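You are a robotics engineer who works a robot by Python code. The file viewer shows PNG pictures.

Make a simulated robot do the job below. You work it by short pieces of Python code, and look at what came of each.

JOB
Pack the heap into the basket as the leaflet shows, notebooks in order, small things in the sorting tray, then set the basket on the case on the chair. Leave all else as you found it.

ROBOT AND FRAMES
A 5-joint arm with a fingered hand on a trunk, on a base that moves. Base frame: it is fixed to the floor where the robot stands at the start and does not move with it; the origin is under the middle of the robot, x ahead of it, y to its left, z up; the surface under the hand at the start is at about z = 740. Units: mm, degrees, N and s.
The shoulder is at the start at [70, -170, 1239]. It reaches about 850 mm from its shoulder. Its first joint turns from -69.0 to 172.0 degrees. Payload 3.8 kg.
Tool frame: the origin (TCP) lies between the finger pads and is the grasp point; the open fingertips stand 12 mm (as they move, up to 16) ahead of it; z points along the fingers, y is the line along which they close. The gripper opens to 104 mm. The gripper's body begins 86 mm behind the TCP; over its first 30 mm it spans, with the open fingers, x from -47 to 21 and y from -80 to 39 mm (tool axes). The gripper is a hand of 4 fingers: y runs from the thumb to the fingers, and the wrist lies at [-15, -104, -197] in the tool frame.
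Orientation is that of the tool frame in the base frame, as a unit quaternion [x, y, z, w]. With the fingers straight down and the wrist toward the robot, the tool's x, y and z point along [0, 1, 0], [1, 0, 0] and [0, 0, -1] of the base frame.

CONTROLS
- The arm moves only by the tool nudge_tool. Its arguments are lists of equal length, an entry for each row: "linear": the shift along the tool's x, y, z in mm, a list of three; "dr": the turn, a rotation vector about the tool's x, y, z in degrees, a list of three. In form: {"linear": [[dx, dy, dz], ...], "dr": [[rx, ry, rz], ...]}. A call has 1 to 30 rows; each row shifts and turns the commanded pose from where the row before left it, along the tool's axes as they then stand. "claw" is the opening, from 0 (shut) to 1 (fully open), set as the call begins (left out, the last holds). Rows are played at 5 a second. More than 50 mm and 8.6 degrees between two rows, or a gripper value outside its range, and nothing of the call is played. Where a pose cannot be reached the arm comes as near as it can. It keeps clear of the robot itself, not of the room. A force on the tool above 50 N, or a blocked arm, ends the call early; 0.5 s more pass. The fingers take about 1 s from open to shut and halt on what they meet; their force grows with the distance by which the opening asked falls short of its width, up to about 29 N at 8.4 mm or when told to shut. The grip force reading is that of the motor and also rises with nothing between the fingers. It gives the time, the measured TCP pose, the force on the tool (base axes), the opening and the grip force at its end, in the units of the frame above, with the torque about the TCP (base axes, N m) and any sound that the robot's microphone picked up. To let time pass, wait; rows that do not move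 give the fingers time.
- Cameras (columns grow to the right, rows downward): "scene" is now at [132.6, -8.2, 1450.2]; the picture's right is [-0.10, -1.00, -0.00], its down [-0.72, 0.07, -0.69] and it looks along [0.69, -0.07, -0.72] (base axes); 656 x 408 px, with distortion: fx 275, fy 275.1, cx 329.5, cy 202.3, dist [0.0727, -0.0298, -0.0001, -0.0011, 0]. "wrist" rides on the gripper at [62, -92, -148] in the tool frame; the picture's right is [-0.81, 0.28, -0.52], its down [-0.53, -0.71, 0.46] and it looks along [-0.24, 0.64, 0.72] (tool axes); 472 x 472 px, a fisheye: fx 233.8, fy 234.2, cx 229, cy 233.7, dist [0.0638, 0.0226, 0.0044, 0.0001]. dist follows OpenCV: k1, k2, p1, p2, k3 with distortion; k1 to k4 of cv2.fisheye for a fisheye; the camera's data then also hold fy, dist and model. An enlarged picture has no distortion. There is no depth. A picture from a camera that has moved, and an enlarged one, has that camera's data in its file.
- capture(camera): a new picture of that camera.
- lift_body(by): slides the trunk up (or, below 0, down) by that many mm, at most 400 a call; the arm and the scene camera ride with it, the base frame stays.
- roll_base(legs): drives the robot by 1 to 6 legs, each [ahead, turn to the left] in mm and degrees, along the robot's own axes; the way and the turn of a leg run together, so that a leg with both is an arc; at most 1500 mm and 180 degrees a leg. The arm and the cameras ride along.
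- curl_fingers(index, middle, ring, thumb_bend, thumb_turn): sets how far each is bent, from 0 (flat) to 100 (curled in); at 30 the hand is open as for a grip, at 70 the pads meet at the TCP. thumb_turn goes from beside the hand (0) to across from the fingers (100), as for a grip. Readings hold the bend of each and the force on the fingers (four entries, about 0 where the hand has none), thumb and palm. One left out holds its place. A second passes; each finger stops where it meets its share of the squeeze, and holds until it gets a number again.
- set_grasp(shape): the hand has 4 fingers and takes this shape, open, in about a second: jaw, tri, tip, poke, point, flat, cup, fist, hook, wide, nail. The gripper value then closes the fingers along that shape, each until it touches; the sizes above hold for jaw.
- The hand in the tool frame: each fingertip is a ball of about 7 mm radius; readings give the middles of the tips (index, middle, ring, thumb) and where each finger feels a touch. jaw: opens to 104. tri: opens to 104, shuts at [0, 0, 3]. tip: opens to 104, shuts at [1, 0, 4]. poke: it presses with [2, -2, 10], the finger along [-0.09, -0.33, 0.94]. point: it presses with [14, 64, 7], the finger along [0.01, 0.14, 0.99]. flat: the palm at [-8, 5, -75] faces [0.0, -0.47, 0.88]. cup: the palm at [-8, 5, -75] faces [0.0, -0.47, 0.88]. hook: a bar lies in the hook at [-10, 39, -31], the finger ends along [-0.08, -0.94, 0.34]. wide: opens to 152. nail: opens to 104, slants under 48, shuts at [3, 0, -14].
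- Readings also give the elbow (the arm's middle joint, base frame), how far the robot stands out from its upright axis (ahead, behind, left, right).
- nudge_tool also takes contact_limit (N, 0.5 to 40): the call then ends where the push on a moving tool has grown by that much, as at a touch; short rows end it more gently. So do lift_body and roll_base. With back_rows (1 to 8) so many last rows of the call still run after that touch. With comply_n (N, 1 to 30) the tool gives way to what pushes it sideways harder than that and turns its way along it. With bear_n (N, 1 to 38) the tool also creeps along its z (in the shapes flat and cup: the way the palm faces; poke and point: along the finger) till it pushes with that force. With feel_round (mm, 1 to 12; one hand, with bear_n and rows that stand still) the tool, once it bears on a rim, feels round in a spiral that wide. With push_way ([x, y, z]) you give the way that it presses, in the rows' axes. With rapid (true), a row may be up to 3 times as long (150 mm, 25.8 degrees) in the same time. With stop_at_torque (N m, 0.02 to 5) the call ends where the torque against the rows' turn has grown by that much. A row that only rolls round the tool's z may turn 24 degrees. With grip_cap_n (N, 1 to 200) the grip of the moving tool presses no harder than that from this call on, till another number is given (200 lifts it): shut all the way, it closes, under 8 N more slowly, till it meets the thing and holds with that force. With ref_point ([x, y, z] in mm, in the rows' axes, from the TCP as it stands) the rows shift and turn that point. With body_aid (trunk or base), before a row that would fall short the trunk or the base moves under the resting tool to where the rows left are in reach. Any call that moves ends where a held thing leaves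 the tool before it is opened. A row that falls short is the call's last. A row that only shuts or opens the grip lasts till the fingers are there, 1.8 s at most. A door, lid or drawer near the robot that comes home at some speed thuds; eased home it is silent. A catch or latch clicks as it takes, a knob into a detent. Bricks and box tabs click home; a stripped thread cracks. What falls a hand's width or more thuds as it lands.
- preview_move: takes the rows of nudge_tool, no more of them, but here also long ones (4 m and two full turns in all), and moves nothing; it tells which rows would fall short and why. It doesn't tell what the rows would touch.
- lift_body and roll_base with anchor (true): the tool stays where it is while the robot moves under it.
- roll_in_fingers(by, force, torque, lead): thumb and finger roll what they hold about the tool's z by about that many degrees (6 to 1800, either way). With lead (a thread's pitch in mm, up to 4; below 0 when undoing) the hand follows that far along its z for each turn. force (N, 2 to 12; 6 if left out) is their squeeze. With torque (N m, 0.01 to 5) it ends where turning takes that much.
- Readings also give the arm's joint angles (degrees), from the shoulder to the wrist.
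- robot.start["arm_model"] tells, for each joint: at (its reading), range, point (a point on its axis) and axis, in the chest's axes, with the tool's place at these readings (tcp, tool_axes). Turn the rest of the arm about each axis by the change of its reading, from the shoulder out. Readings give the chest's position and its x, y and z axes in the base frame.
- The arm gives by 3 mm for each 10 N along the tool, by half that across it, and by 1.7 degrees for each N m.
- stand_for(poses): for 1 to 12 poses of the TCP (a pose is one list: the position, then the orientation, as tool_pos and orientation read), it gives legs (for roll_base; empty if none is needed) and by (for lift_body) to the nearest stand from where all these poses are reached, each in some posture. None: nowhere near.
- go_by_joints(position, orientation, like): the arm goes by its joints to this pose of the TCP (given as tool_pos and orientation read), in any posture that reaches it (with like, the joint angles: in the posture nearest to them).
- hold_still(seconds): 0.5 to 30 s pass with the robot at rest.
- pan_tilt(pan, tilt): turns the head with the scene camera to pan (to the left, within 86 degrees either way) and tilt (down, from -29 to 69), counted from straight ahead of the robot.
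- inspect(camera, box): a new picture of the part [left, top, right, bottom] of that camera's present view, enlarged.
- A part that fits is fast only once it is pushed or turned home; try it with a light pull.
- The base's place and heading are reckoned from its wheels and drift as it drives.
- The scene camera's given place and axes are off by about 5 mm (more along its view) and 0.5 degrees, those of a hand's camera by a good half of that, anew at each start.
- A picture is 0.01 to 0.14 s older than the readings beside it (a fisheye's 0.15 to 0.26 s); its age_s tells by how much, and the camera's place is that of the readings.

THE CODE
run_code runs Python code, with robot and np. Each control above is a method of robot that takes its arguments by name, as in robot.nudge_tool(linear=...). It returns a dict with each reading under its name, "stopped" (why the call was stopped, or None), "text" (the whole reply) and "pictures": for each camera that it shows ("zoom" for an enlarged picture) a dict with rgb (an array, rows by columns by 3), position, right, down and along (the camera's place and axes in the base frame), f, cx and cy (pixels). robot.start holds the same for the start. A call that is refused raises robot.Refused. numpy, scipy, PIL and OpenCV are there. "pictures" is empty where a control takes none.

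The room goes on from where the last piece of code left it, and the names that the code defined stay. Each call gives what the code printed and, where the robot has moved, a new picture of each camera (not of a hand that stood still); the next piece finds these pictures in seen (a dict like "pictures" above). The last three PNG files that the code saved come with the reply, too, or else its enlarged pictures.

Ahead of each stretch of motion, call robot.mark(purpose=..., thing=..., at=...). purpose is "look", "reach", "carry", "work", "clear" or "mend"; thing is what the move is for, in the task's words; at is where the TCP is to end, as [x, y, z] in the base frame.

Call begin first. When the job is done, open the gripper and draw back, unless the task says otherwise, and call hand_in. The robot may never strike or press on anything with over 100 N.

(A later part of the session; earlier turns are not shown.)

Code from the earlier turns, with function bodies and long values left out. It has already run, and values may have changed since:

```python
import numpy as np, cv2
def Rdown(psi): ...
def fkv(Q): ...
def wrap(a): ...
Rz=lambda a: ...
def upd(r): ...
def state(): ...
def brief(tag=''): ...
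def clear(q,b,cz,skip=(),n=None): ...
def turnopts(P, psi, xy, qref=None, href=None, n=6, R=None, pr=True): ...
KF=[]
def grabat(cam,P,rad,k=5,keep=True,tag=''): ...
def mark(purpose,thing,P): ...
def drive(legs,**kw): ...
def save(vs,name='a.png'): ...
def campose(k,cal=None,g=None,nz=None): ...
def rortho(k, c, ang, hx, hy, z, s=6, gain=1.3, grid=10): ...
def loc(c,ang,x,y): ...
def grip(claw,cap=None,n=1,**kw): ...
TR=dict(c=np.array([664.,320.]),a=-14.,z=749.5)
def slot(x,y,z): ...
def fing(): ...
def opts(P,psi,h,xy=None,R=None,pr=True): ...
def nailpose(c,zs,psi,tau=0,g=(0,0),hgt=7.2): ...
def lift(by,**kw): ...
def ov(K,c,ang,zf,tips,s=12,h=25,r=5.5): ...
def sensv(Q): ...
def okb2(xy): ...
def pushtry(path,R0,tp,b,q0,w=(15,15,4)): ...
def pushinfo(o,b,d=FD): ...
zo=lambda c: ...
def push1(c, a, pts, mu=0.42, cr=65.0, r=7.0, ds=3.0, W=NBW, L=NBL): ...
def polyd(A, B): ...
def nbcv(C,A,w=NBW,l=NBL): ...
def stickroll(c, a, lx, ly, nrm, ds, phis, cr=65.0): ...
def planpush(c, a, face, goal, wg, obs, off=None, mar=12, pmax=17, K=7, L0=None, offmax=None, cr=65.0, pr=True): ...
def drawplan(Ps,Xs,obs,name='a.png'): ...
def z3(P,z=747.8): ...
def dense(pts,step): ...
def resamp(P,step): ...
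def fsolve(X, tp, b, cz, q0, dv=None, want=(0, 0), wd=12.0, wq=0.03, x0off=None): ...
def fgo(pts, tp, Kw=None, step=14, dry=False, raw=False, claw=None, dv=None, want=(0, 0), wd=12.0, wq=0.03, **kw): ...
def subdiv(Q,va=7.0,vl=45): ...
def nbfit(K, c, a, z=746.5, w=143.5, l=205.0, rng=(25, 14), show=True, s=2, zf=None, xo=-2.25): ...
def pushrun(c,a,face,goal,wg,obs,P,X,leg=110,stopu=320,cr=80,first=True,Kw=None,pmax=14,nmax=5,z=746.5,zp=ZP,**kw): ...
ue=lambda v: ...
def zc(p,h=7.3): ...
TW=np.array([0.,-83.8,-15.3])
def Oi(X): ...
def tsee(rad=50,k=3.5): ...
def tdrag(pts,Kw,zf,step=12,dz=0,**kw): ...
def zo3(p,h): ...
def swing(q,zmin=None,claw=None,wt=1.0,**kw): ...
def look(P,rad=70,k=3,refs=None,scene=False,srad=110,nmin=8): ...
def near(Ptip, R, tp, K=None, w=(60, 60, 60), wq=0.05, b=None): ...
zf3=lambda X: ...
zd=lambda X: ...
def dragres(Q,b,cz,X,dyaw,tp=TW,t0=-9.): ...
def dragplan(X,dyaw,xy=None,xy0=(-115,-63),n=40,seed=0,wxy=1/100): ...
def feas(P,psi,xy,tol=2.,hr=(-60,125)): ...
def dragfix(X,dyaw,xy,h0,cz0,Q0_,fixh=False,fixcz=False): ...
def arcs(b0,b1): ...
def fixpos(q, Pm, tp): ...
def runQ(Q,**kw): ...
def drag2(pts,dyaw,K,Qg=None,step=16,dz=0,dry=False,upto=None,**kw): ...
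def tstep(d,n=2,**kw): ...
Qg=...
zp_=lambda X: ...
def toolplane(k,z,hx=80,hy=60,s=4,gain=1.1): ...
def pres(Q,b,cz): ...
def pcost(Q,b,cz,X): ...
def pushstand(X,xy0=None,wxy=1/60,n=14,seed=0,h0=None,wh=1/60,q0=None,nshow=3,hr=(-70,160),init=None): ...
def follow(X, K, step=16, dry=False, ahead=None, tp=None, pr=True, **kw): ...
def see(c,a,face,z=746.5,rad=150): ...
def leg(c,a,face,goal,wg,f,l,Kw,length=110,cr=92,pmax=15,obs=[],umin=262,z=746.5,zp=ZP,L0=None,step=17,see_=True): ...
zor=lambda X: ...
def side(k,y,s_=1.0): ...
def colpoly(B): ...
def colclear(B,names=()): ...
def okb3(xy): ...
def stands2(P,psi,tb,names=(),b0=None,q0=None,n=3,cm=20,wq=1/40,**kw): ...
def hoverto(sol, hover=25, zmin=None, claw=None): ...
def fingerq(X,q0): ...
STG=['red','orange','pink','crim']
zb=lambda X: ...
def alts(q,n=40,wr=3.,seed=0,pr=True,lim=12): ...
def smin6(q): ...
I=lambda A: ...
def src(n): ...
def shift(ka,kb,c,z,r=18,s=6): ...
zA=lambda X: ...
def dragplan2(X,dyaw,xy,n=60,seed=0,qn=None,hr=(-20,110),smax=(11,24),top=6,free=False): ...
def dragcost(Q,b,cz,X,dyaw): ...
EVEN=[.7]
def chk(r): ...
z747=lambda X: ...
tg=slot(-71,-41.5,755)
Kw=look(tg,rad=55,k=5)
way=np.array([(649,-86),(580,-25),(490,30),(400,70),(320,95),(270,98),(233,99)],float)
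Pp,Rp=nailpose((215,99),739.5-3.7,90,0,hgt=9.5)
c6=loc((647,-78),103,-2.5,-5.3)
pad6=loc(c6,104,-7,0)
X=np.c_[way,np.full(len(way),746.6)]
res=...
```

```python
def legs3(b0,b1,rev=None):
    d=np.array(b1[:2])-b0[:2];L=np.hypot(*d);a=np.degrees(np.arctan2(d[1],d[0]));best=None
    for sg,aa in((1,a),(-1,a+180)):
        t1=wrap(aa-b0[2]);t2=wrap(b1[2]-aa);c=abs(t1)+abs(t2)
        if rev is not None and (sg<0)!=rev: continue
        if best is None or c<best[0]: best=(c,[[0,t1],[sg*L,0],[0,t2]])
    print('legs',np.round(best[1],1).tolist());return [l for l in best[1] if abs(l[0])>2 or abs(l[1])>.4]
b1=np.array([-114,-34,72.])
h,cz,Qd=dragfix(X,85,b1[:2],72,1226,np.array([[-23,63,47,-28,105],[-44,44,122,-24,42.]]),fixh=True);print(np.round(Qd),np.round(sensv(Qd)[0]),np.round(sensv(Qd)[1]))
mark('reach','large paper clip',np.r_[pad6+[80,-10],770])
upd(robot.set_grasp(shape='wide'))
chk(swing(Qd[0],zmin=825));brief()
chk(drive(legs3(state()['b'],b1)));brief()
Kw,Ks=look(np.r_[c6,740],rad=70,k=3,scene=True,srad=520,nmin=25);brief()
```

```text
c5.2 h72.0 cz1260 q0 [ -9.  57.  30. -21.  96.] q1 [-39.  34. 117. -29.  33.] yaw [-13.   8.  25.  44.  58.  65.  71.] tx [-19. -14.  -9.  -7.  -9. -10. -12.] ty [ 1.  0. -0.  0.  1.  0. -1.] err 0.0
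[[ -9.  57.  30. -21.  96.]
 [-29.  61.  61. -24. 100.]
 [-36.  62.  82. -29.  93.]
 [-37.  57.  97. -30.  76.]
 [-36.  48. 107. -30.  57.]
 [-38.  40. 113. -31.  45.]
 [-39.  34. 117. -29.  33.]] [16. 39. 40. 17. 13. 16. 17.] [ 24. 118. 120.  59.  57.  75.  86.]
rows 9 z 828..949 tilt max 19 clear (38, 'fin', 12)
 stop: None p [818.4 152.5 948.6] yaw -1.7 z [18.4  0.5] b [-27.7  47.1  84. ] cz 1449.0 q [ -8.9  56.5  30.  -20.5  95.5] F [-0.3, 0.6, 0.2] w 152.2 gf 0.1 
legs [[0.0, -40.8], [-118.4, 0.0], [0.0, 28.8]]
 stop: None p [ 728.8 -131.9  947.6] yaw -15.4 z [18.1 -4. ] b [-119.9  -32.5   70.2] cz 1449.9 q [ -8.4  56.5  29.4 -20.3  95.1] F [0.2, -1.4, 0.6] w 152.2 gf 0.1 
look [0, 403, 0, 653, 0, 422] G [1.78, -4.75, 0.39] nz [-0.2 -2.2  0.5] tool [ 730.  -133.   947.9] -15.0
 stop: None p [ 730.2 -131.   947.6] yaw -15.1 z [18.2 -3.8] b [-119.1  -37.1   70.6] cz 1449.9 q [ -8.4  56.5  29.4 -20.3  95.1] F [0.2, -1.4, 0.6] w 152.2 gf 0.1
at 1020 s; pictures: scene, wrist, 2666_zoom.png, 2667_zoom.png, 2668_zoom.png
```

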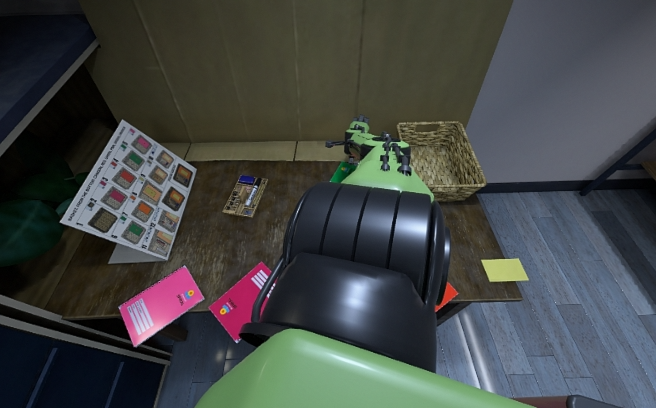

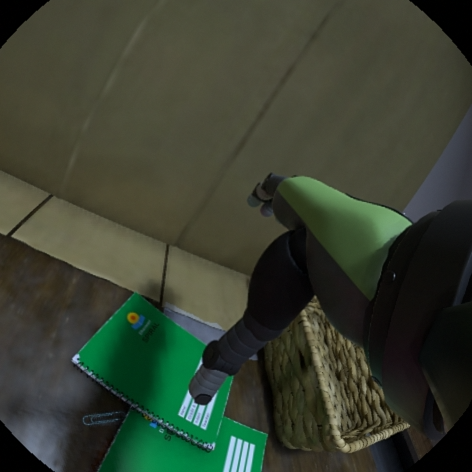

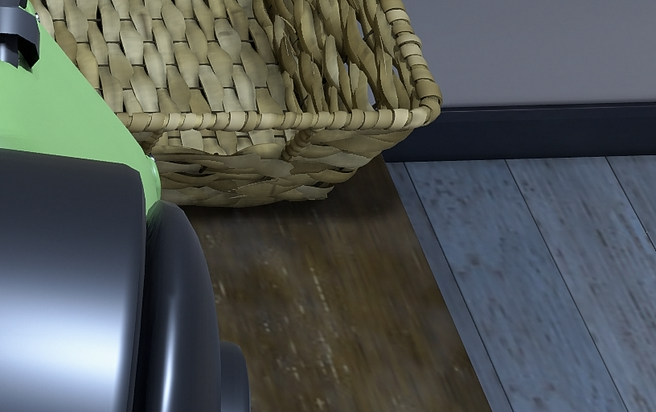

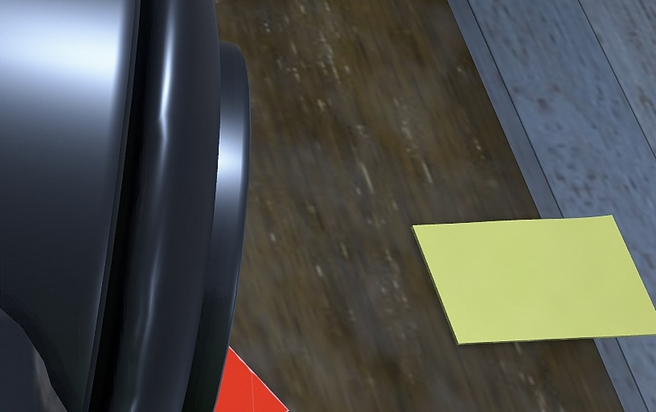

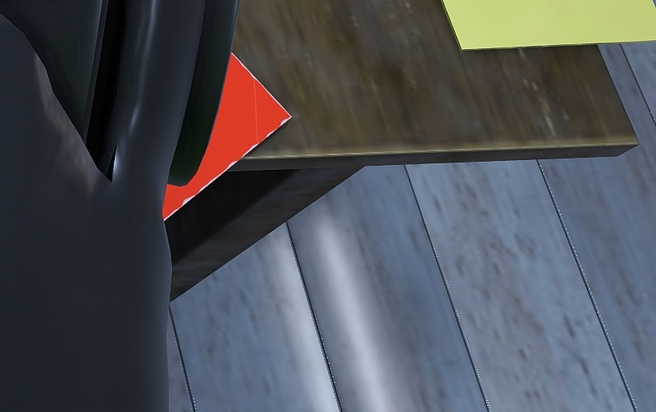

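```python
dragcost2=dragcost
def dragcost(Q,b,cz,X,dyaw):
    s0,s1=sensv(Q)[:2]
    return np.r_[dragcost2(Q,b,cz,X,dyaw),np.log(np.maximum(1,s0/11))*6,np.log(np.maximum(1,s1/24))*6]
s=state()
for cz0,Q0_ in((1226,[[-23,63,47,-28,105],[-44,44,122,-24,42.]]),(1200,[[-28,68,52,-20,112],[-44,46,124,-22,40.]])):
    h,cz,Qd=dragfix(X,85,s['b'][:2],s['b'][2],cz0,np.array(Q0_,float),fixh=True,fixcz=True);print(np.round(sensv(Qd)[0]),np.round(sensv(Qd)[1]),min(clear(q,s['b'],cz,skip=('desk',)) for q in Qd))
    Qf=np.array([np.interp(np.linspace(0,6,31),np.arange(7),Qd[:,j]) for j in range(5)]).T;print('  dense',sensv(Qf)[0].max(),sensv(Qf)[1].max())
```

```text
c10.6 h70.6 cz1226 q0 [-19.  62.  46. -29. 104.] q1 [-42.  43. 121. -22.  44.] yaw [-12.  -0.  12.  47.  62.  69.  73.] tx [-22. -18. -13.  -8. -11. -13. -17.] ty [ 1. -2. -4.  1.  2.  3.  5.] err 0.0
[ 9. 10. 11.  9.  8.  9.  9.] [25. 26. 26. 25. 25. 25. 26.] (148, 'basket', 8)
  dense 112.14019589571579 272.92764025639144
c8.0 h70.6 cz1200 q0 [-30.  68.  54. -32. 113.] q1 [-43.  46. 127. -32.  43.] yaw [-9. 16. 29. 45. 61. 70. 76.] tx [-23. -12.  -7.  -6.  -9. -11. -14.] ty [-0.  1. -2. -1.  1.  1.  0.] err 0.0
[12. 11. 11. 10.  9.  8. 10.] [25. 13. 10. 16. 24. 24. 24.] (151, 'basket', 6)
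  dense 64.36631965064214 128.62240383024823
at 1020 s; pictures: none, as the robot has not moved
```

```python
def detv(Q):
    p0,R0,_=fkv(Q);J=np.zeros((len(Q),6,5))
    for i in range(5):
        d=np.zeros(5);d[i]=.01;p,R,_=fkv(Q+d);J[:,:3,i]=(p-p0)/.01
        D=R@R0.transpose(0,2,1);J[:,3:,i]=np.degrees(np.c_[D[:,2,1]-D[:,1,2],D[:,0,2]-D[:,2,0],D[:,1,0]-D[:,0,1]]/2)/.01
    return np.linalg.det(J[:,[0,1,3,4,5]])
print(np.round(detv(Qd),1),np.round(detv(np.array([[15.5,39.4,25.8,-31.3,63.3],[-56,81,63,-16,135],[-43,74,50,24,81],[-51,29,91,-3,31],[0,37,51,-57,98.]])),1))
SG=[0]
def dragcost(Q,b,cz,X,dyaw):
    s0,s1=sensv(Q)[:2];d=detv(Q)
    return np.r_[dragcost2(Q,b,cz,X,dyaw),np.maximum(0,4-SG[0]*d)*(SG[0]!=0)*1.5,np.minimum(np.log(np.maximum(1,s0/12)),1)*4*(SG[0]*d>2),np.minimum(np.log(np.maximum(1,s1/28)),1)*3*(SG[0]*d>2)]
for sg in (1,-1):
  SG[0]=sg
  for cz0,Q0_ in ((1226,[[-23,63,47,-28,105],[-44,44,122,-24,42.]]),(1190,[[-35,70,50,-5,112],[-44,46,128,-22,35.]]),(1240,[[-17,60,26,6,94],[-47,43,119,-13,29.]])):
    h,cz,Qx=dragfix(X,85,s['b'][:2],s['b'][2],cz0,np.array(Q0_,float),fixh=True)
    Qf=np.array([np.interp(np.linspace(0,6,31),np.arange(7),Qx[:,j]) for j in range(5)]).T;print('  det',np.round(detv(Qx),1),'dense %.0f/%.0f'%(sensv(Qf)[0].max(),sensv(Qf)[1].max()))
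```

```text
[  6.9  -8.7 -10.   -7.6  -6.3  -5.8  -5.2] [  9.8 -10.  -22.8 -11.9  17.6]
c23.3 h70.6 cz1220 q0 [-20.  62.  50. -45. 113.] q1 [-33.  35. 125. -55.  41.] yaw [-27.  -2.   9.  22.  39.  50.  58.] tx [-25. -18. -14.  -8.  -5.  -4.  -4.] ty [ 3.  0. -2. -2. -3. -3. -3.] err 0.1
  det [15.   6.5  5.7  5.2  4.6  3.6  2.8] dense 16/77
c22.3 h70.6 cz1211 q0 [-26.  64.  55. -45. 122.] q1 [-34.  36. 126. -57.  43.] yaw [-28.  -5.   7.  20.  37.  50.  56.] tx [-25. -20. -15.  -9.  -5.  -4.  -4.] ty [ 7.  0. -2. -2. -2. -4. -3.] err 0.1
  det [14.   7.4  6.2  5.2  4.7  3.7  3.2] dense 14/62
c22.3 h70.6 cz1211 q0 [-26.  64.  55. -45. 122.] q1 [-34.  36. 126. -57.  43.] yaw [-28.  -5.   7.  20.  37.  50.  56.] tx [-25. -20. -15.  -9.  -5.  -4.  -4.] ty [ 7.  0. -2. -2. -2. -4. -3.] err 0.1
  det [14.   7.4  6.2  5.2  4.7  3.6  3.2] dense 14/62
c9.1 h70.6 cz1202 q0 [-26.  66.  42.  -3. 108.] q1 [-45.  48. 126. -20.  35.] yaw [ 3. 23. 38. 58. 71. 77. 87.] tx [-18. -11.  -6.  -6. -11. -14. -19.] ty [ 8.  0. -3. -1.  0. -0. -3.] err 0.0
  det [ -4.9 -10.6 -12.7 -12.6 -10.   -8.   -8.9] dense 14/30
c9.1 h70.6 cz1202 q0 [-26.  66.  42.  -3. 108.] q1 [-45.  47. 126. -20.  35.] yaw [ 3. 23. 38. 58. 71. 77. 87.] tx [-18. -11.  -6.  -6. -11. -14. -19.] ty [ 8.  0. -3. -1.  0. -0. -3.] err 0.0
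  det [ -4.9 -10.6 -12.8 -12.7 -10.1  -8.   -8.9] dense 14/30
c9.1 h70.6 cz1202 q0 [-26.  66.  42.  -3. 108.] q1 [-45.  47. 126. -20.  35.] yaw [ 3. 23. 38. 58. 71. 77. 87.] tx [-18. -11.  -6.  -6. -11. -14. -19.] ty [ 8.  0. -3. -1.  0. -0. -3.] err 0.0
  det [ -4.9 -10.6 -12.8 -12.7 -10.1  -8.   -8.9] dense 14/30
at 1020 s; pictures: none, as the robot has not moved
```

```python
Qd=Qx;z740=lambda X:739.6+0*X[0]
chk(swing(Qd[0],zmin=900));s=state();th=s['p']+s['R']@TW;chk(lift(746.6+16-th[2]));brief();fing()
Kw,th=tsee(rad=50,k=4.5);print('thumb',th)
save([ov(Kw,c6,104,z740,[TW],s=10,h=38)],'a.png')
```

```text
rows 5 z 948..1006 tilt max 20 clear (159, 'basket', 12)
 stop: None p [740.1 -79.5 774.5] yaw 2.7 z [17.4  9.1] b [-117.1  -35.8   70.5] cz 1217.8 q [-27.1  66.6  42.4  -3.6 108.8] F [-0.6, -0.1, 0.6] w 152.2 gf 0.0 
  ff [0.0, 0.0, 0.0, 0.1, 0.1, 0.1] touch None tips [6.2, 81.9, -14.3] [0.1, -82.5, -14.4]
look [0, 0, 0] G [1.78, -4.75, 0.39] nz [0. 0. 0.] tool [740.7 -79.6 775.1] 2.8
thumb [656.5 -85.9 763.1]
tip local [-7.4 -2.1] bottom rel 16.508152967219644
at 1024 s; pictures: scene, wrist, a.png
```

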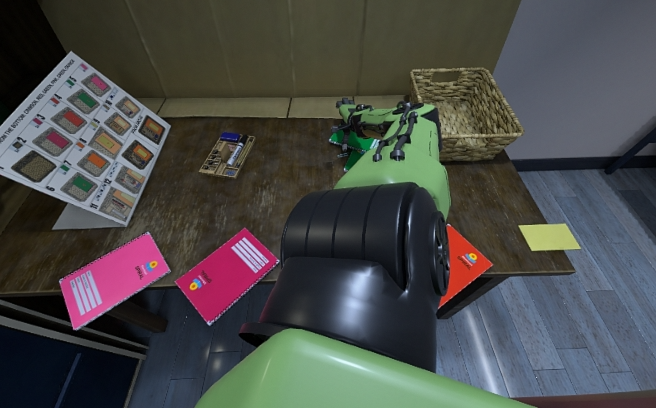

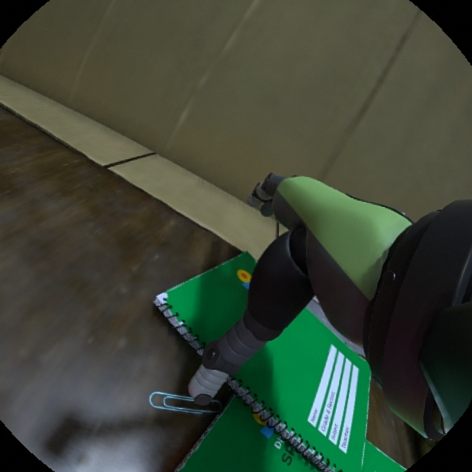

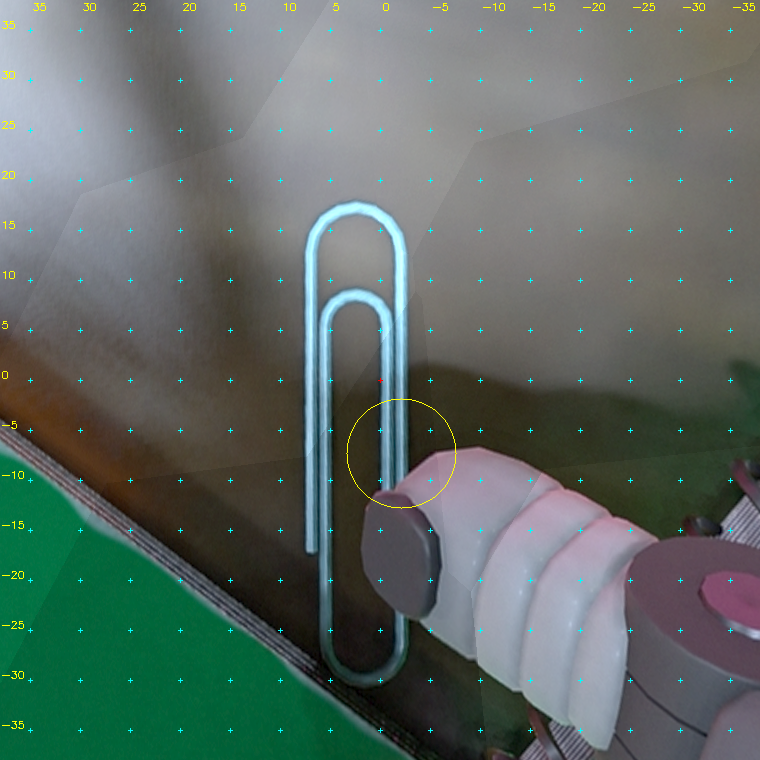

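```python
chk(tstep(Rz(104)@[-4.4,4.4,0]+[0,0,-5],n=2))
Kw,th=tsee(rad=45,k=5);v0=ov(Kw,c6,104,z740,[TW],s=9,h=38)
save([v0],'a.png')
```

```text
look [0, 0, 0] G [1.78, -4.75, 0.39] nz [0. 0. 0.] tool [735.7 -84.8 770.2] 2.7
tip local [-11.1   4.1] bottom rel 12.208833003399832
at 1025 s; pictures: scene, wrist, a.png
```

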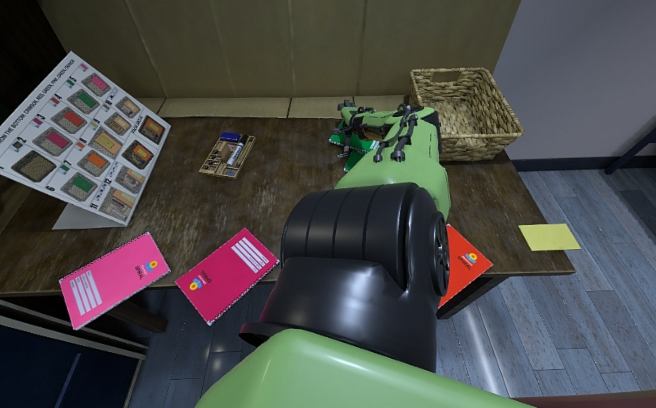

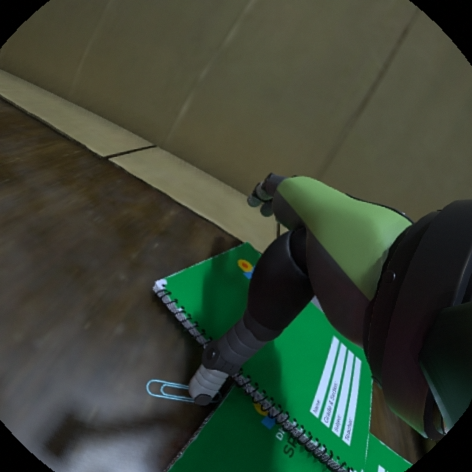

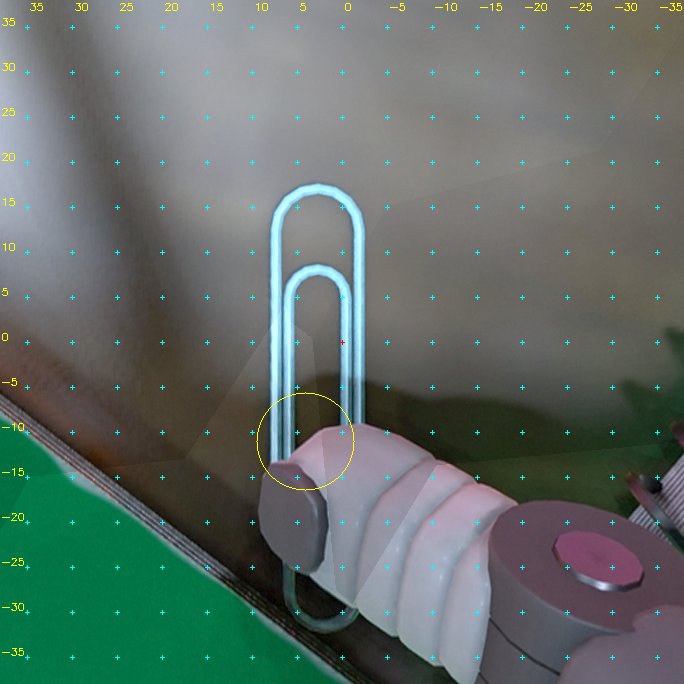

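```python
lift(-17,contact_limit=3);brief();fing()
Kw,th=tsee(rad=45,k=5);print(th);save([ov(Kw,c6,104,z740,[TW],s=9,h=38)],'a.png')
```

```text
stop: the force on the tool changed by as much as was asked; the commanded pose is now the measured one p [733.9 -85.8 758.5] yaw 2.8 z [16.8  9.1] b [-118.7  -36.4   70.5] cz 1205.6 q [-27.8  66.2  42.1  -2.8 109.2] F [0.0, -0.3, 2.4] w 152.2 gf 0.1 
  ff [0.0, 0.0, 0.1, 0.1, 1.7, 0.1] touch [None, None, None, [-1.2, -86.6, -9.2]] tips [6.2, 81.9, -14.3] [-0.2, -84.5, -14.6]
look [0, 0, 0] G [1.78, -4.75, 0.39] nz [0. 0. 0.] tool [733.7 -86.1 758.3] 2.7
[649.5 -92.3 747.5]
tip local [-11.9   6.3] bottom rel 0.8522807348347214
at 1027 s; pictures: scene, wrist, a.png
```

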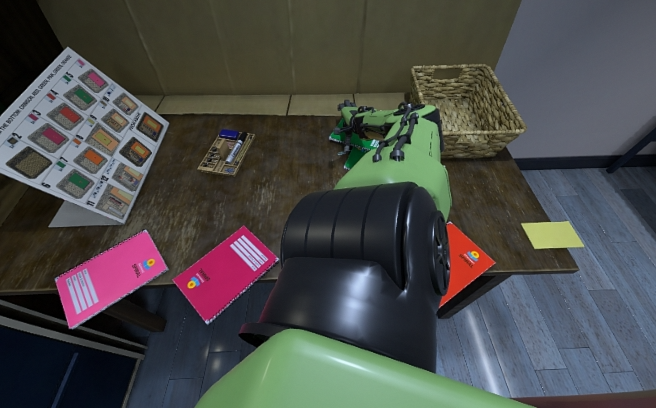

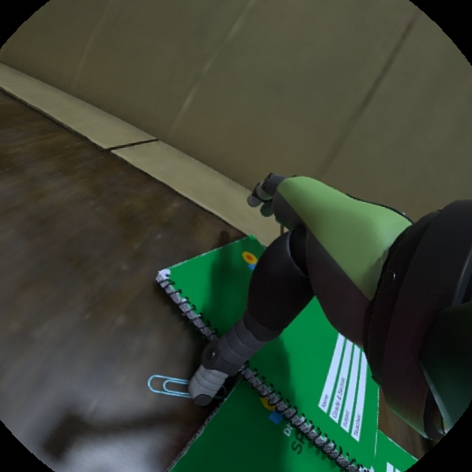

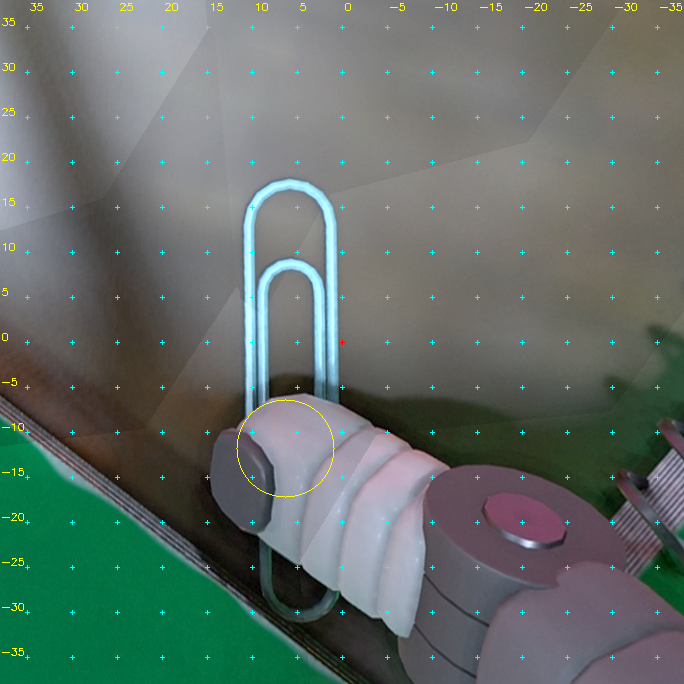

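```python
mark('carry','large paper clip',[238,182,770])
pts=way[1:].copy();pts[0]=(585,-22)
Q=drag2(pts,84,Kw,Qg=Qd[1:],dz=-0.7,dry=True);print(np.round(detv(Q),1),np.round(sensv(Q)[0]),np.round(sensv(Q)[1]))
assert detv(Q).max()<-3
Q=drag2(pts,84,Kw,Qg=Q[1:],dz=-0.7,upto=2,step=14,contact_limit=7)
print('planned',np.round(Q[2],1))
Kw,th=tsee(rad=50,k=4.5);print(th);save([ov(Kw,th[:2],0,z740,[TW],s=8,h=45)],'a.png')
```

```text
yaw [ 3. 23. 40. 58. 70. 75. 86.] tx [-18. -13.  -6.  -6. -11. -14. -19.] ty [ 8.  1. -1. -0.  0. -0. -3.] err 0.0 q1 [-45.  46. 125. -21.  34.]
rows 32
[ -5.4  -9.3 -13.7 -12.8  -9.6  -7.4  -8.4] [13.  7.  6.  6.  6.  7.  8.] [28. 15. 11. 12. 16. 19. 17.]
yaw [ 3. 23. 40. 58. 70. 75. 86.] tx [-18. -13.  -6.  -6. -11. -14. -19.] ty [ 8.  1. -1. -0.  0. -0. -3.] err 0.0 q1 [-45.  46. 125. -21.  34.]
rows 16
 stop: None p [556.8  85.1 740. ] yaw 40.3 z [5.5 3.1] b [-118.9  -36.6   70.5] cz 1205.5 q [-46.9  78.2  87.6 -19.2  99.7] F [-0.7, -0.9, 4.1] w 152.2 gf 0.2 
  ff [0.1, 0.0, 0.1, 0.1, 2.7, 0.1] touch [None, None, None, [0.4, -85.3, -10.0]] tips [6.2, 81.9, -14.3] [-0.2, -84.6, -15.5]
planned [-47.1  78.4  87.8 -19.4 100. ]
look [0, 0, 0] G [1.78, -4.75, 0.39] nz [0. 0. 0.] tool [557.8  84.6 740.9] 40.3
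[492.8  29.9 747.3]
tip local [0. 0.] bottom rel 0.6686347000311343
at 1037 s; pictures: scene, wrist, a.png
```

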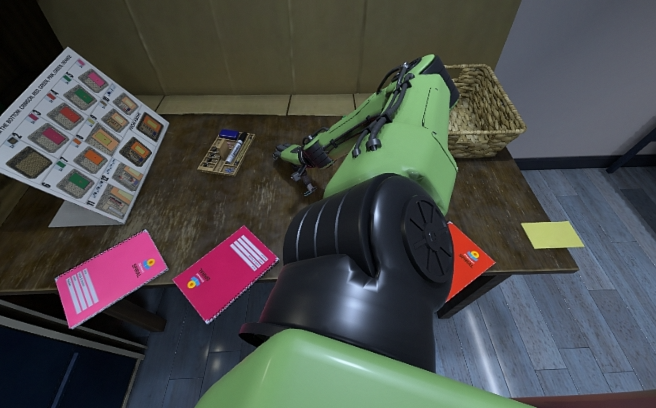

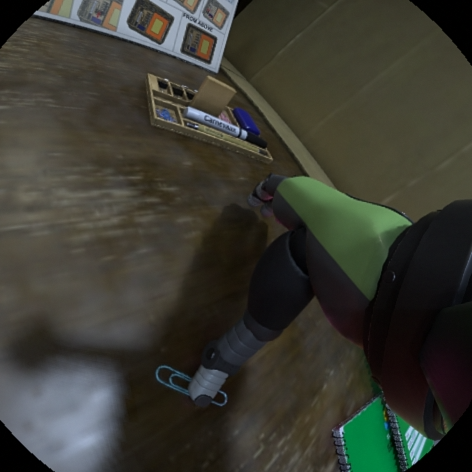

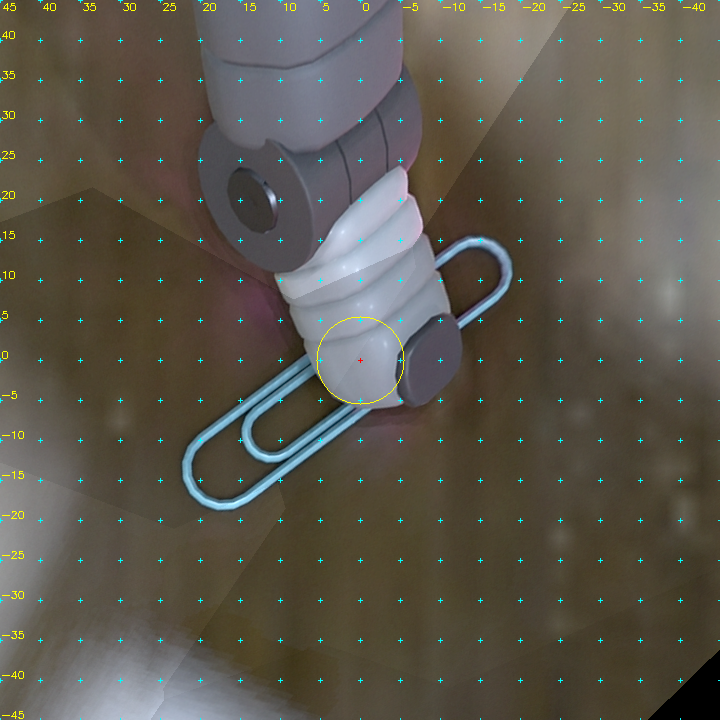

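```python
pts=np.array([(445,52),(400,72),(330,95),(275,99),(240,100)],float)
Qg=np.array([(Q[2]+Q[3])/2,Q[3],Q[4],Q[5],Q[6]])
for dy in (55,65,75):
    Q2=drag2(pts,dy,Kw,Qg=Qg,dz=0,dry=True);print(np.round(detv(Q2),1),np.round(sensv(Q2)[0]),np.round(sensv(Q2)[1]))
```

```text
Traceback (most recent call last):
  File "code389", line 2, in <module>
    Qg=np.array([(Q[2]+Q[3])/2,Q[3],Q[4],Q[5],Q[6]])
                       ~^^^
IndexError: index 3 is out of bounds for axis 0 with size 3
at 1037 s; pictures: none, as the robot has not moved
```

```python
Qg=np.array([(Qd[2]+Qd[3])/2,Qd[3],Qd[4],Qd[5],Qd[6]])
for dy in (55,65,75):
    Q2=drag2(pts,dy,Kw,Qg=Qg,dz=0,dry=True);print(np.round(detv(Q2),1),np.round(sensv(Q2)[0]),np.round(sensv(Q2)[1]))
```

```text
yaw [40. 49. 62. 74. 80. 94.] tx [ -6.  -6.  -7. -12. -15. -22.] ty [-1. -3. -1.  0. -1. -5.] err 0.0 q1 [-46.  49. 124. -12.  31.]
rows 20
[-13.7 -12.2 -13.9 -11.8  -9.7 -11.7] [6. 6. 6. 5. 6. 7.] [11. 12. 12. 14. 14. 12.]
yaw [ 40.  51.  66.  78.  85. 104.] tx [ -6.  -5.  -7. -13. -17. -26.] ty [-1. -3. -1. -0. -1. -9.] err 0.0 q1 [-48.  49. 122.  -3.  24.]
rows 22
[-13.7 -13.2 -15.6 -13.7 -11.7 -14.7] [6. 6. 6. 5. 6. 6.] [11. 12. 11. 12. 12. 11.]
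yaw [ 40.  61.  72.  83.  90. 113.] tx [ -6.  -5.  -8. -14. -19. -30.] ty [ -1.  -0.  -0.  -1.  -2. -14.] err 0.1 q1 [-50.  49. 120.   6.  17.]
rows 24
[-13.7 -18.7 -18.  -15.5 -13.5 -17.3] [6. 5. 5. 5. 6. 6.] [11. 10. 10. 11. 11. 10.]
at 1037 s; pictures: none, as the robot has not moved
```

```python
pts=np.array([(445,52),(400,72),(330,93),(285,96),(262,97)],float)
Q2=drag2(pts,52,Kw,Qg=Qg,dz=0,dry=True);assert detv(Q2).max()<-3
Q2=drag2(pts,52,Kw,Qg=Q2[1:],dz=0,step=14,contact_limit=7);print('planned',np.round(Q2[-1],1))
Kw,th=tsee(rad=60,k=4);print(th);save([ov(Kw,th[:2],0,z740,[TW],s=6,h=60)],'a.png')
```

```text
yaw [40. 49. 63. 75. 81. 92.] tx [ -6.  -6.  -7. -12. -15. -19.] ty [-1. -3. -1.  0. -0. -3.] err 0.0 q1 [-46.  54. 121. -13.  39.]
rows 19
yaw [40. 49. 63. 75. 81. 92.] tx [ -6.  -6.  -7. -12. -15. -19.] ty [-1. -3. -1.  0. -0. -3.] err 0.0 q1 [-46.  54. 121. -13.  39.]
rows 20
 stop: None p [259.8 181.7 759.6] yaw 91.5 z [ 3.  18.7] b [-118.1  -35.9   70.5] cz 1204.9 q [-45.9  54.6 121.7 -13.6  39.3] F [0.2, -0.5, 1.1] w 152.2 gf 0.1 
  ff [0.0, 0.1, 0.0, 0.0, 1.5, 0.0] touch [None, None, None, [-0.1, -86.2, -11.0]] tips [6.2, 81.9, -14.3] [-0.6, -83.7, -15.5]
planned [-45.8  54.3 121.3 -13.   39. ]
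look [0, 0, 0] G [1.78, -4.75, 0.39] nz [0. 0. 0.] tool [261.1 181.3 760. ] 91.5
[262.5  97.1 747.1]
tip local [0. 0.] bottom rel 0.5305187045019011
at 1051 s; pictures: scene, wrist, a.png
```

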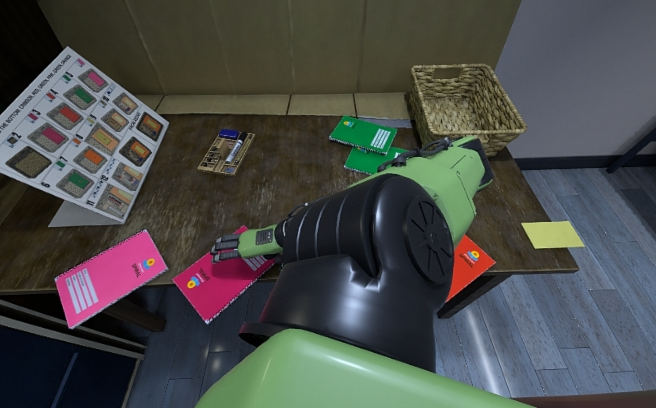

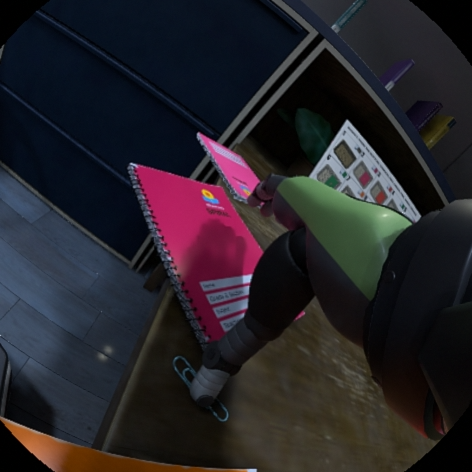

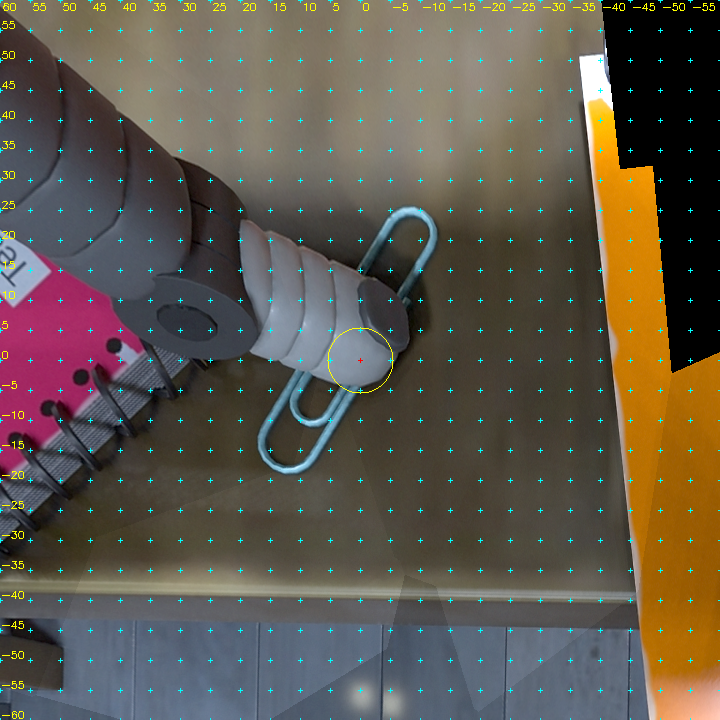

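```python
th0=th.copy()
pts=np.array([th[:2]+[0,-15],th[:2]+[0,-30]])
Q2=drag2(pts,0,Kw,dz=-0.3,dry=True);print(np.round(detv(Q2),1));assert detv(Q2).max()<-3
Q2=drag2(pts,0,Kw,Qg=Q2[1:],dz=-0.3,step=10,contact_limit=5)
Kw,th=tsee(rad=60,k=4);print(th);save([ov(Kw,th[:2],0,z740,[TW],s=7,h=50)],'a.png')
```

```text
yaw [91. 86. 91.] tx [-19. -14. -13.] ty [-3. -1. -1.] err 0.0 q1 [-51.  61. 122. -15.  46.]
rows 5
[-12.6 -11.7 -14.3]
yaw [91. 86. 91.] tx [-19. -14. -13.] ty [-3. -1. -1.] err 0.0 q1 [-51.  61. 122. -15.  46.]
rows 5
 stop: None p [260.8 152.9 750.4] yaw 91.2 z [ 1.  12.9] b [-118.5  -36.3   70.5] cz 1206.5 q [-50.3  60.5 122.  -14.9  45.1] F [1.0, 0.4, 2.3] w 152.2 gf 0.1 
  ff [0.1, 0.0, 0.1, 0.0, 2.2, 0.0] touch [None, None, None, [0.5, -86.1, -10.2]] tips [6.2, 81.9, -14.3] [0.5, -83.1, -17.1]
look [0, 0, 0] G [1.78, -4.75, 0.39] nz [0. 0. 0.] tool [260.7 152.4 750.3] 91.1
[262.   67.3 746.5]
tip local [0. 0.] bottom rel -0.13859153012447223
at 1053 s; pictures: scene, wrist, a.png
```

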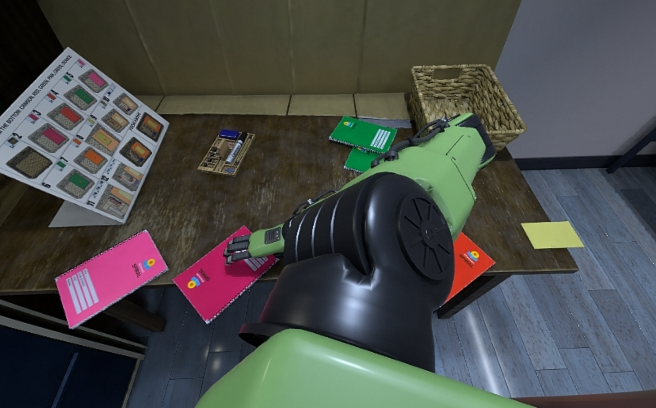

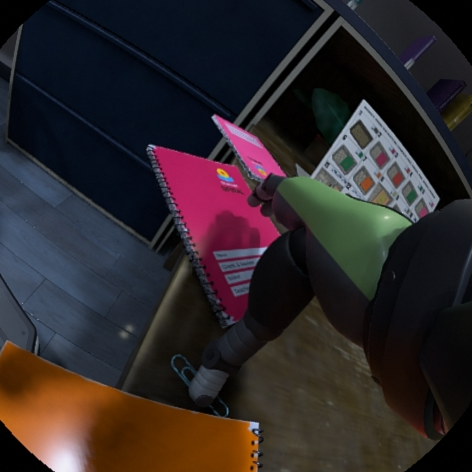

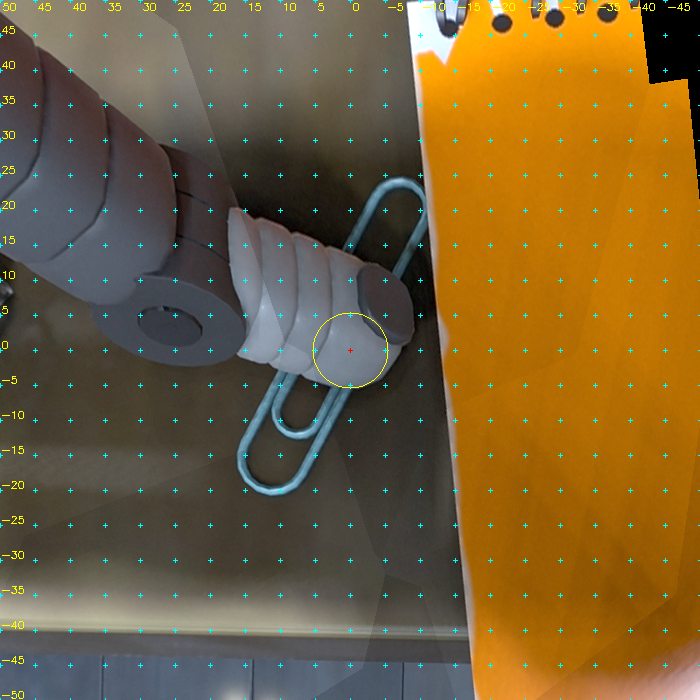

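```python
Q2=drag2(np.array([th[:2]+[0,-5.5]]),6,Kw,dz=0,step=4,contact_limit=5)
Kw,th=tsee(rad=60,k=4);print(th);save([ov(Kw,th[:2],0,z740,[TW],s=7,h=50)],'a.png')
```

```text
yaw [91. 97.] tx [-13. -14.] ty [-1. -1.] err 0.0 q1 [-52.  63. 121. -10.  43.]
rows 3
 stop: None p [252.6 145.8 751.2] yaw 97.0 z [-0.1 13.4] b [-118.5  -36.3   70.5] cz 1206.5 q [-52.3  63.  121.2  -9.8  43. ] F [-0.3, 0.4, 2.3] w 152.2 gf 0.0 
  ff [0.0, 0.1, 0.0, 0.0, 2.0, 0.1] touch [None, None, None, [-0.3, -86.2, -10.8]] tips [6.2, 81.9, -14.3] [0.8, -84.5, -16.7]
look [0, 0, 0] G [1.78, -4.75, 0.39] nz [0. 0. 0.] tool [252.8 146.  750.7] 97.1
[262.9  61.5 746. ]
tip local [0. 0.] bottom rel -0.5989041489598321
at 1054 s; pictures: scene, wrist, a.png
```

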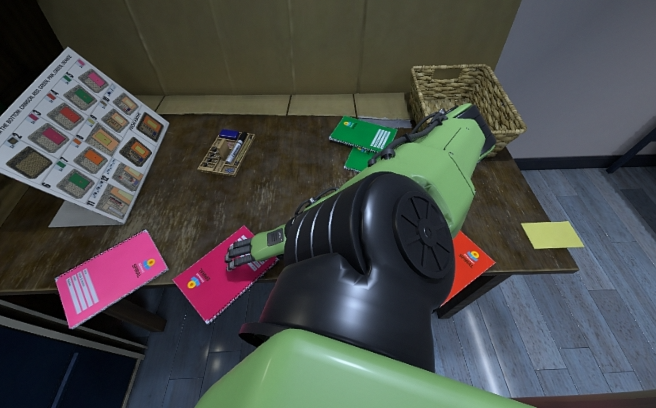

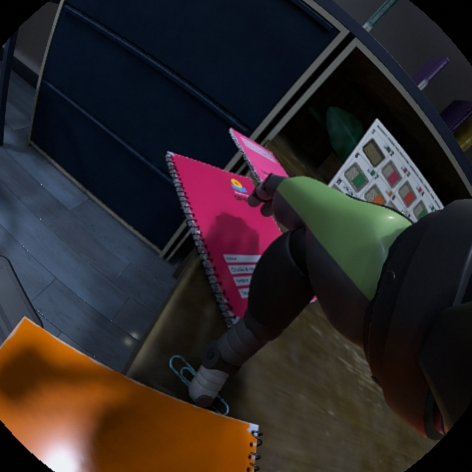

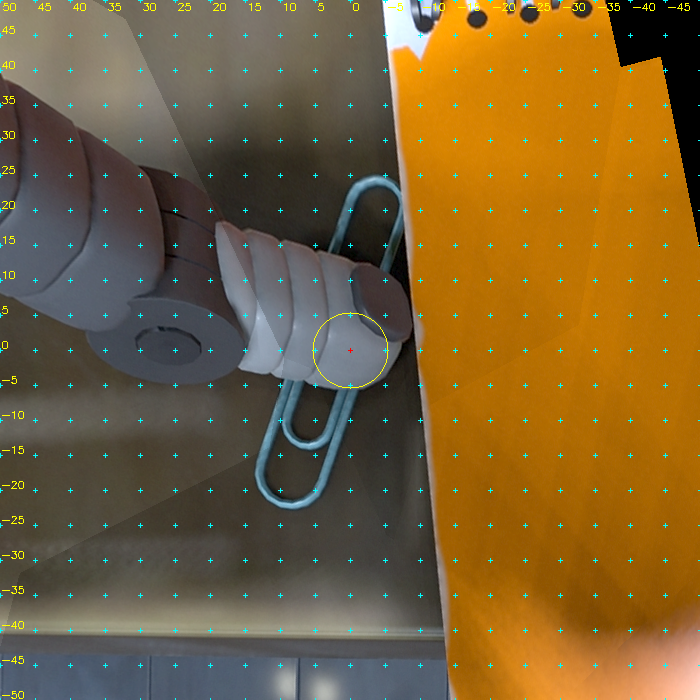

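```python
pts=np.array([th[:2]+[-6,12],th[:2]+[-28,27]])
Q2=drag2(pts,3,Kw,dz=0,dry=True);print(np.round(detv(Q2),1));assert detv(Q2).max()<-3
Q2=drag2(pts,3,Kw,Qg=Q2[1:],dz=0,step=9,contact_limit=5)
Kw,th=tsee(rad=50,k=4.5);print(th);save([ov(Kw,th[:2],0,z740,[TW],s=10,h=36)],'a.png')
```

```text
yaw [97. 91. 99.] tx [-14. -15. -23.] ty [-1. -1. -5.] err 0.0 q1 [-49.  51. 124.  -8.  30.]
rows 6
[-16.7 -13.7 -13.8]
yaw [97. 91. 99.] tx [-14. -15. -23.] ty [-1. -1. -5.] err 0.0 q1 [-49.  51. 124.  -8.  30.]
rows 6
 stop: None p [223.4 171.4 765.1] yaw 98.8 z [ 2.2 22.4] b [-118.4  -35.9   70.5] cz 1205.6 q [-49.3  51.1 123.7  -8.   30. ] F [-0.3, -1.0, 1.9] w 152.2 gf 0.1 
  ff [0.0, 0.1, 0.1, 0.1, 2.3, 0.0] touch [None, None, None, [1.0, -87.4, -11.6]] tips [6.2, 81.9, -14.3] [0.8, -84.5, -16.7]
look [0, 0, 0] G [1.78, -4.75, 0.39] nz [0. 0. 0.] tool [224.6 170.6 764.2] 98.8
[235.8  88.1 746.2]
tip local [0. 0.] bottom rel -0.3784247574890287
at 1056 s; pictures: scene, wrist, a.png
```

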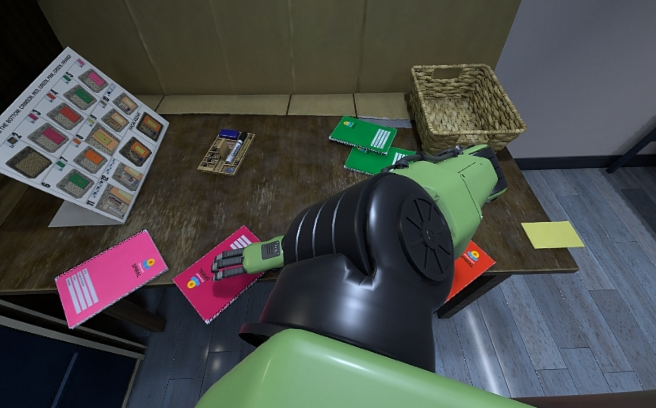

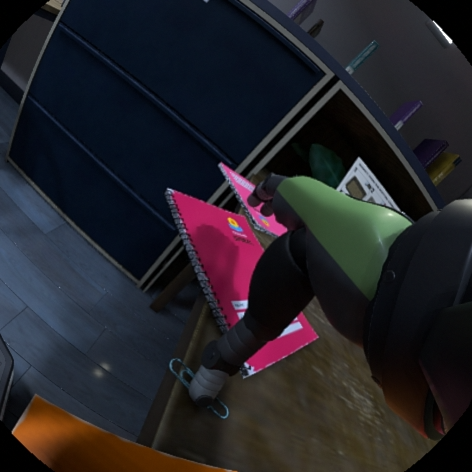

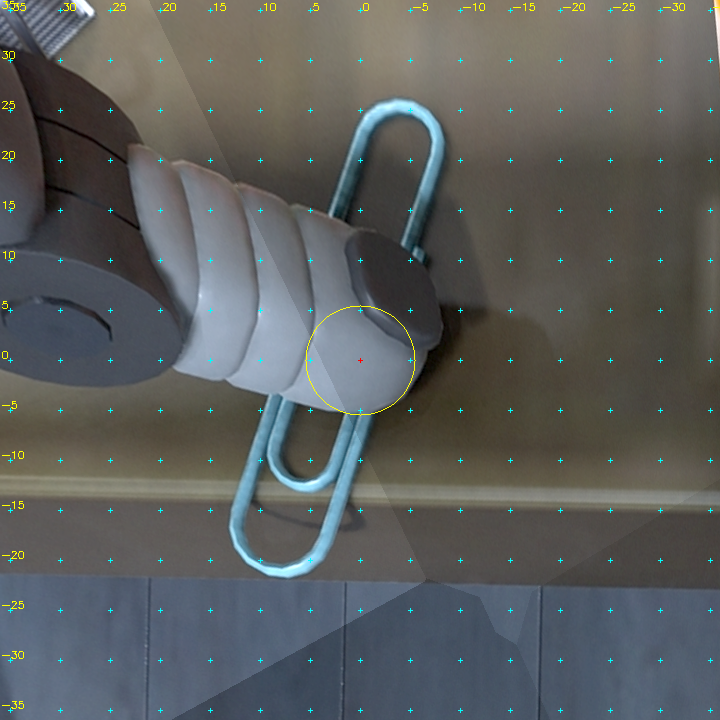

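```python
chk(tstep([-7.8,0,0],n=3,contact_limit=5));brief();fing()
Kw,th=tsee(rad=50,k=4.5);print(th);save([ov(Kw,th[:2],0,z740,[TW],s=10,h=36)],'a.png')
```

```text
stop: None p [217.4 170.6 765.5] yaw 98.3 z [ 2.7 23.1] b [-117.8  -35.8   70.5] cz 1207.1 q [-49.3  48.6 124.2  -8.   27.8] F [0.0, -0.1, 0.9] w 152.2 gf 0.0 
  ff [0.0, 0.0, 0.0, 0.1, 1.9, 0.1] touch [None, None, None, [-0.4, -86.8, -11.3]] tips [6.2, 81.9, -14.3] [0.8, -84.5, -16.7]
look [0, 0, 0] G [1.78, -4.75, 0.39] nz [0. 0. 0.] tool [216.8 171.  765.7] 98.4
[227.3  88.7 746.4]
tip local [0. 0.] bottom rel -0.19858748282467786
at 1058 s; pictures: scene, wrist, a.png
```

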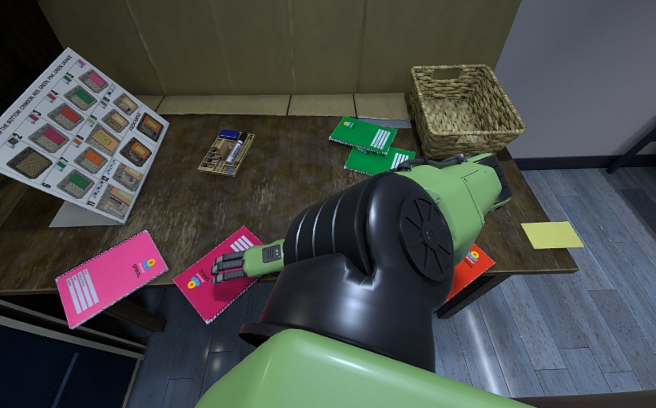

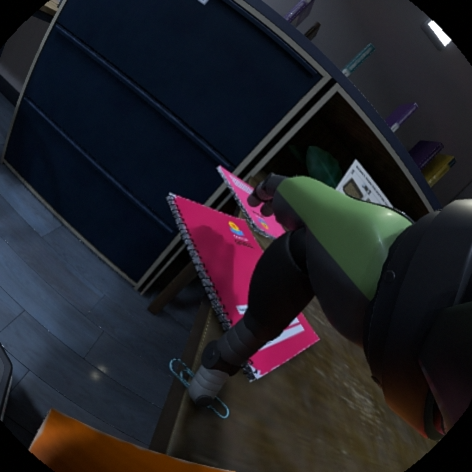

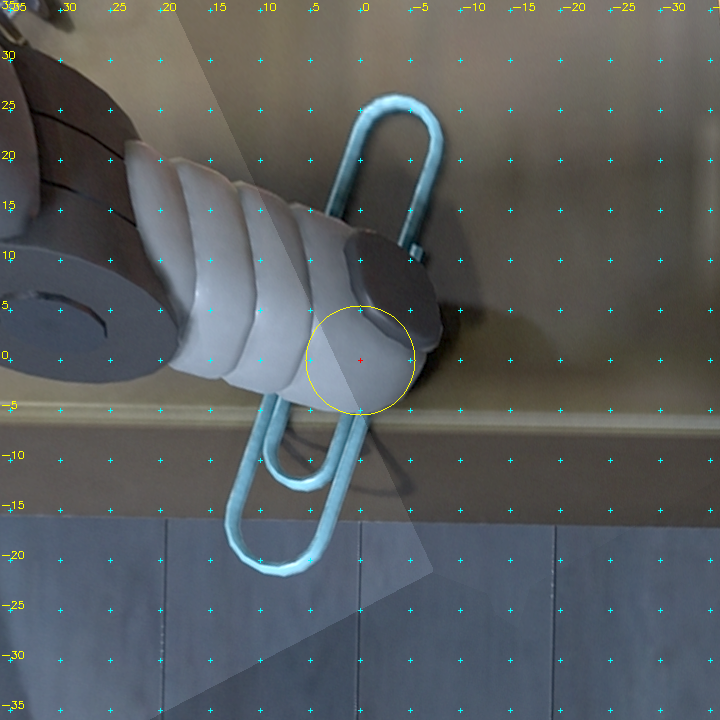

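```python
cP=th[:2]+[-14.2,6.8]
Pp,Rp=nailpose(cP,739.5-3.5,80,0,hgt=9.5);print(Pp)
oo=turnopts(Pp,80,state()['b'][:2],n=6)
for h in (70.5,76,82): opts(Pp,80,h)
tgL=slot(34.8,14.9,758);CL=np.array([-14,-2.7,-8.]);RL=Rdown(-20);PL=tgL-RL@CL
print('tray');turnopts(PL,-20,state()['b'][:2],n=3);turnopts(PL,-20,np.array([-40,40.]),n=3)
```

```text
[215.9  96.  731.5]
  c0.9 h82 [-51.  33. 107. -19.  34.] cz1321 mg15 [ 8. 38.] (132, 'desk', 7)
  c1.7 h76 [-56.  44. 123. -30.  40.] cz1248 mg10 [ 7. 18.] (132, 'desk', 7)
  c2.0 h72 [-57.  54. 133. -37.  48.] cz1197 mg9 [ 6. 15.] (132, 'desk', 7)
  c2.2 h85 [-47.  27.  93. -10.  31.] cz1373 mg19 [14. 55.] (132, 'desk', 7)
  c2.3 h71 [-57.  58. 136. -39.  50.] cz1184 mg8 [ 6. 14.] (132, 'desk', 7)
  h70 [-57  58 136 -39  50] cz1183 mg8 s6/13 cl132
  h76 [-56  44 123 -30  41] cz1247 mg10 s7/18 cl132
  h82 [-51  32 106 -18  33] cz1326 mg15 s8/39 cl132
tray
  c0.6 h78 [ 31.  43.  40. -69.  76.] cz1213 mg38 [ 7. 26.] (98, 'fin', 7)
  c0.6 h83 [ 32.  44.  22. -55.  78.] cz1259 mg20 [ 7. 15.] (98, 'fin', 7)
  c0.8 h76 [ 31.  43.  46. -74.  74.] cz1188 mg41 [ 8. 33.] (98, 'fin', 7)
at 1058 s; pictures: none, as the robot has not moved
```

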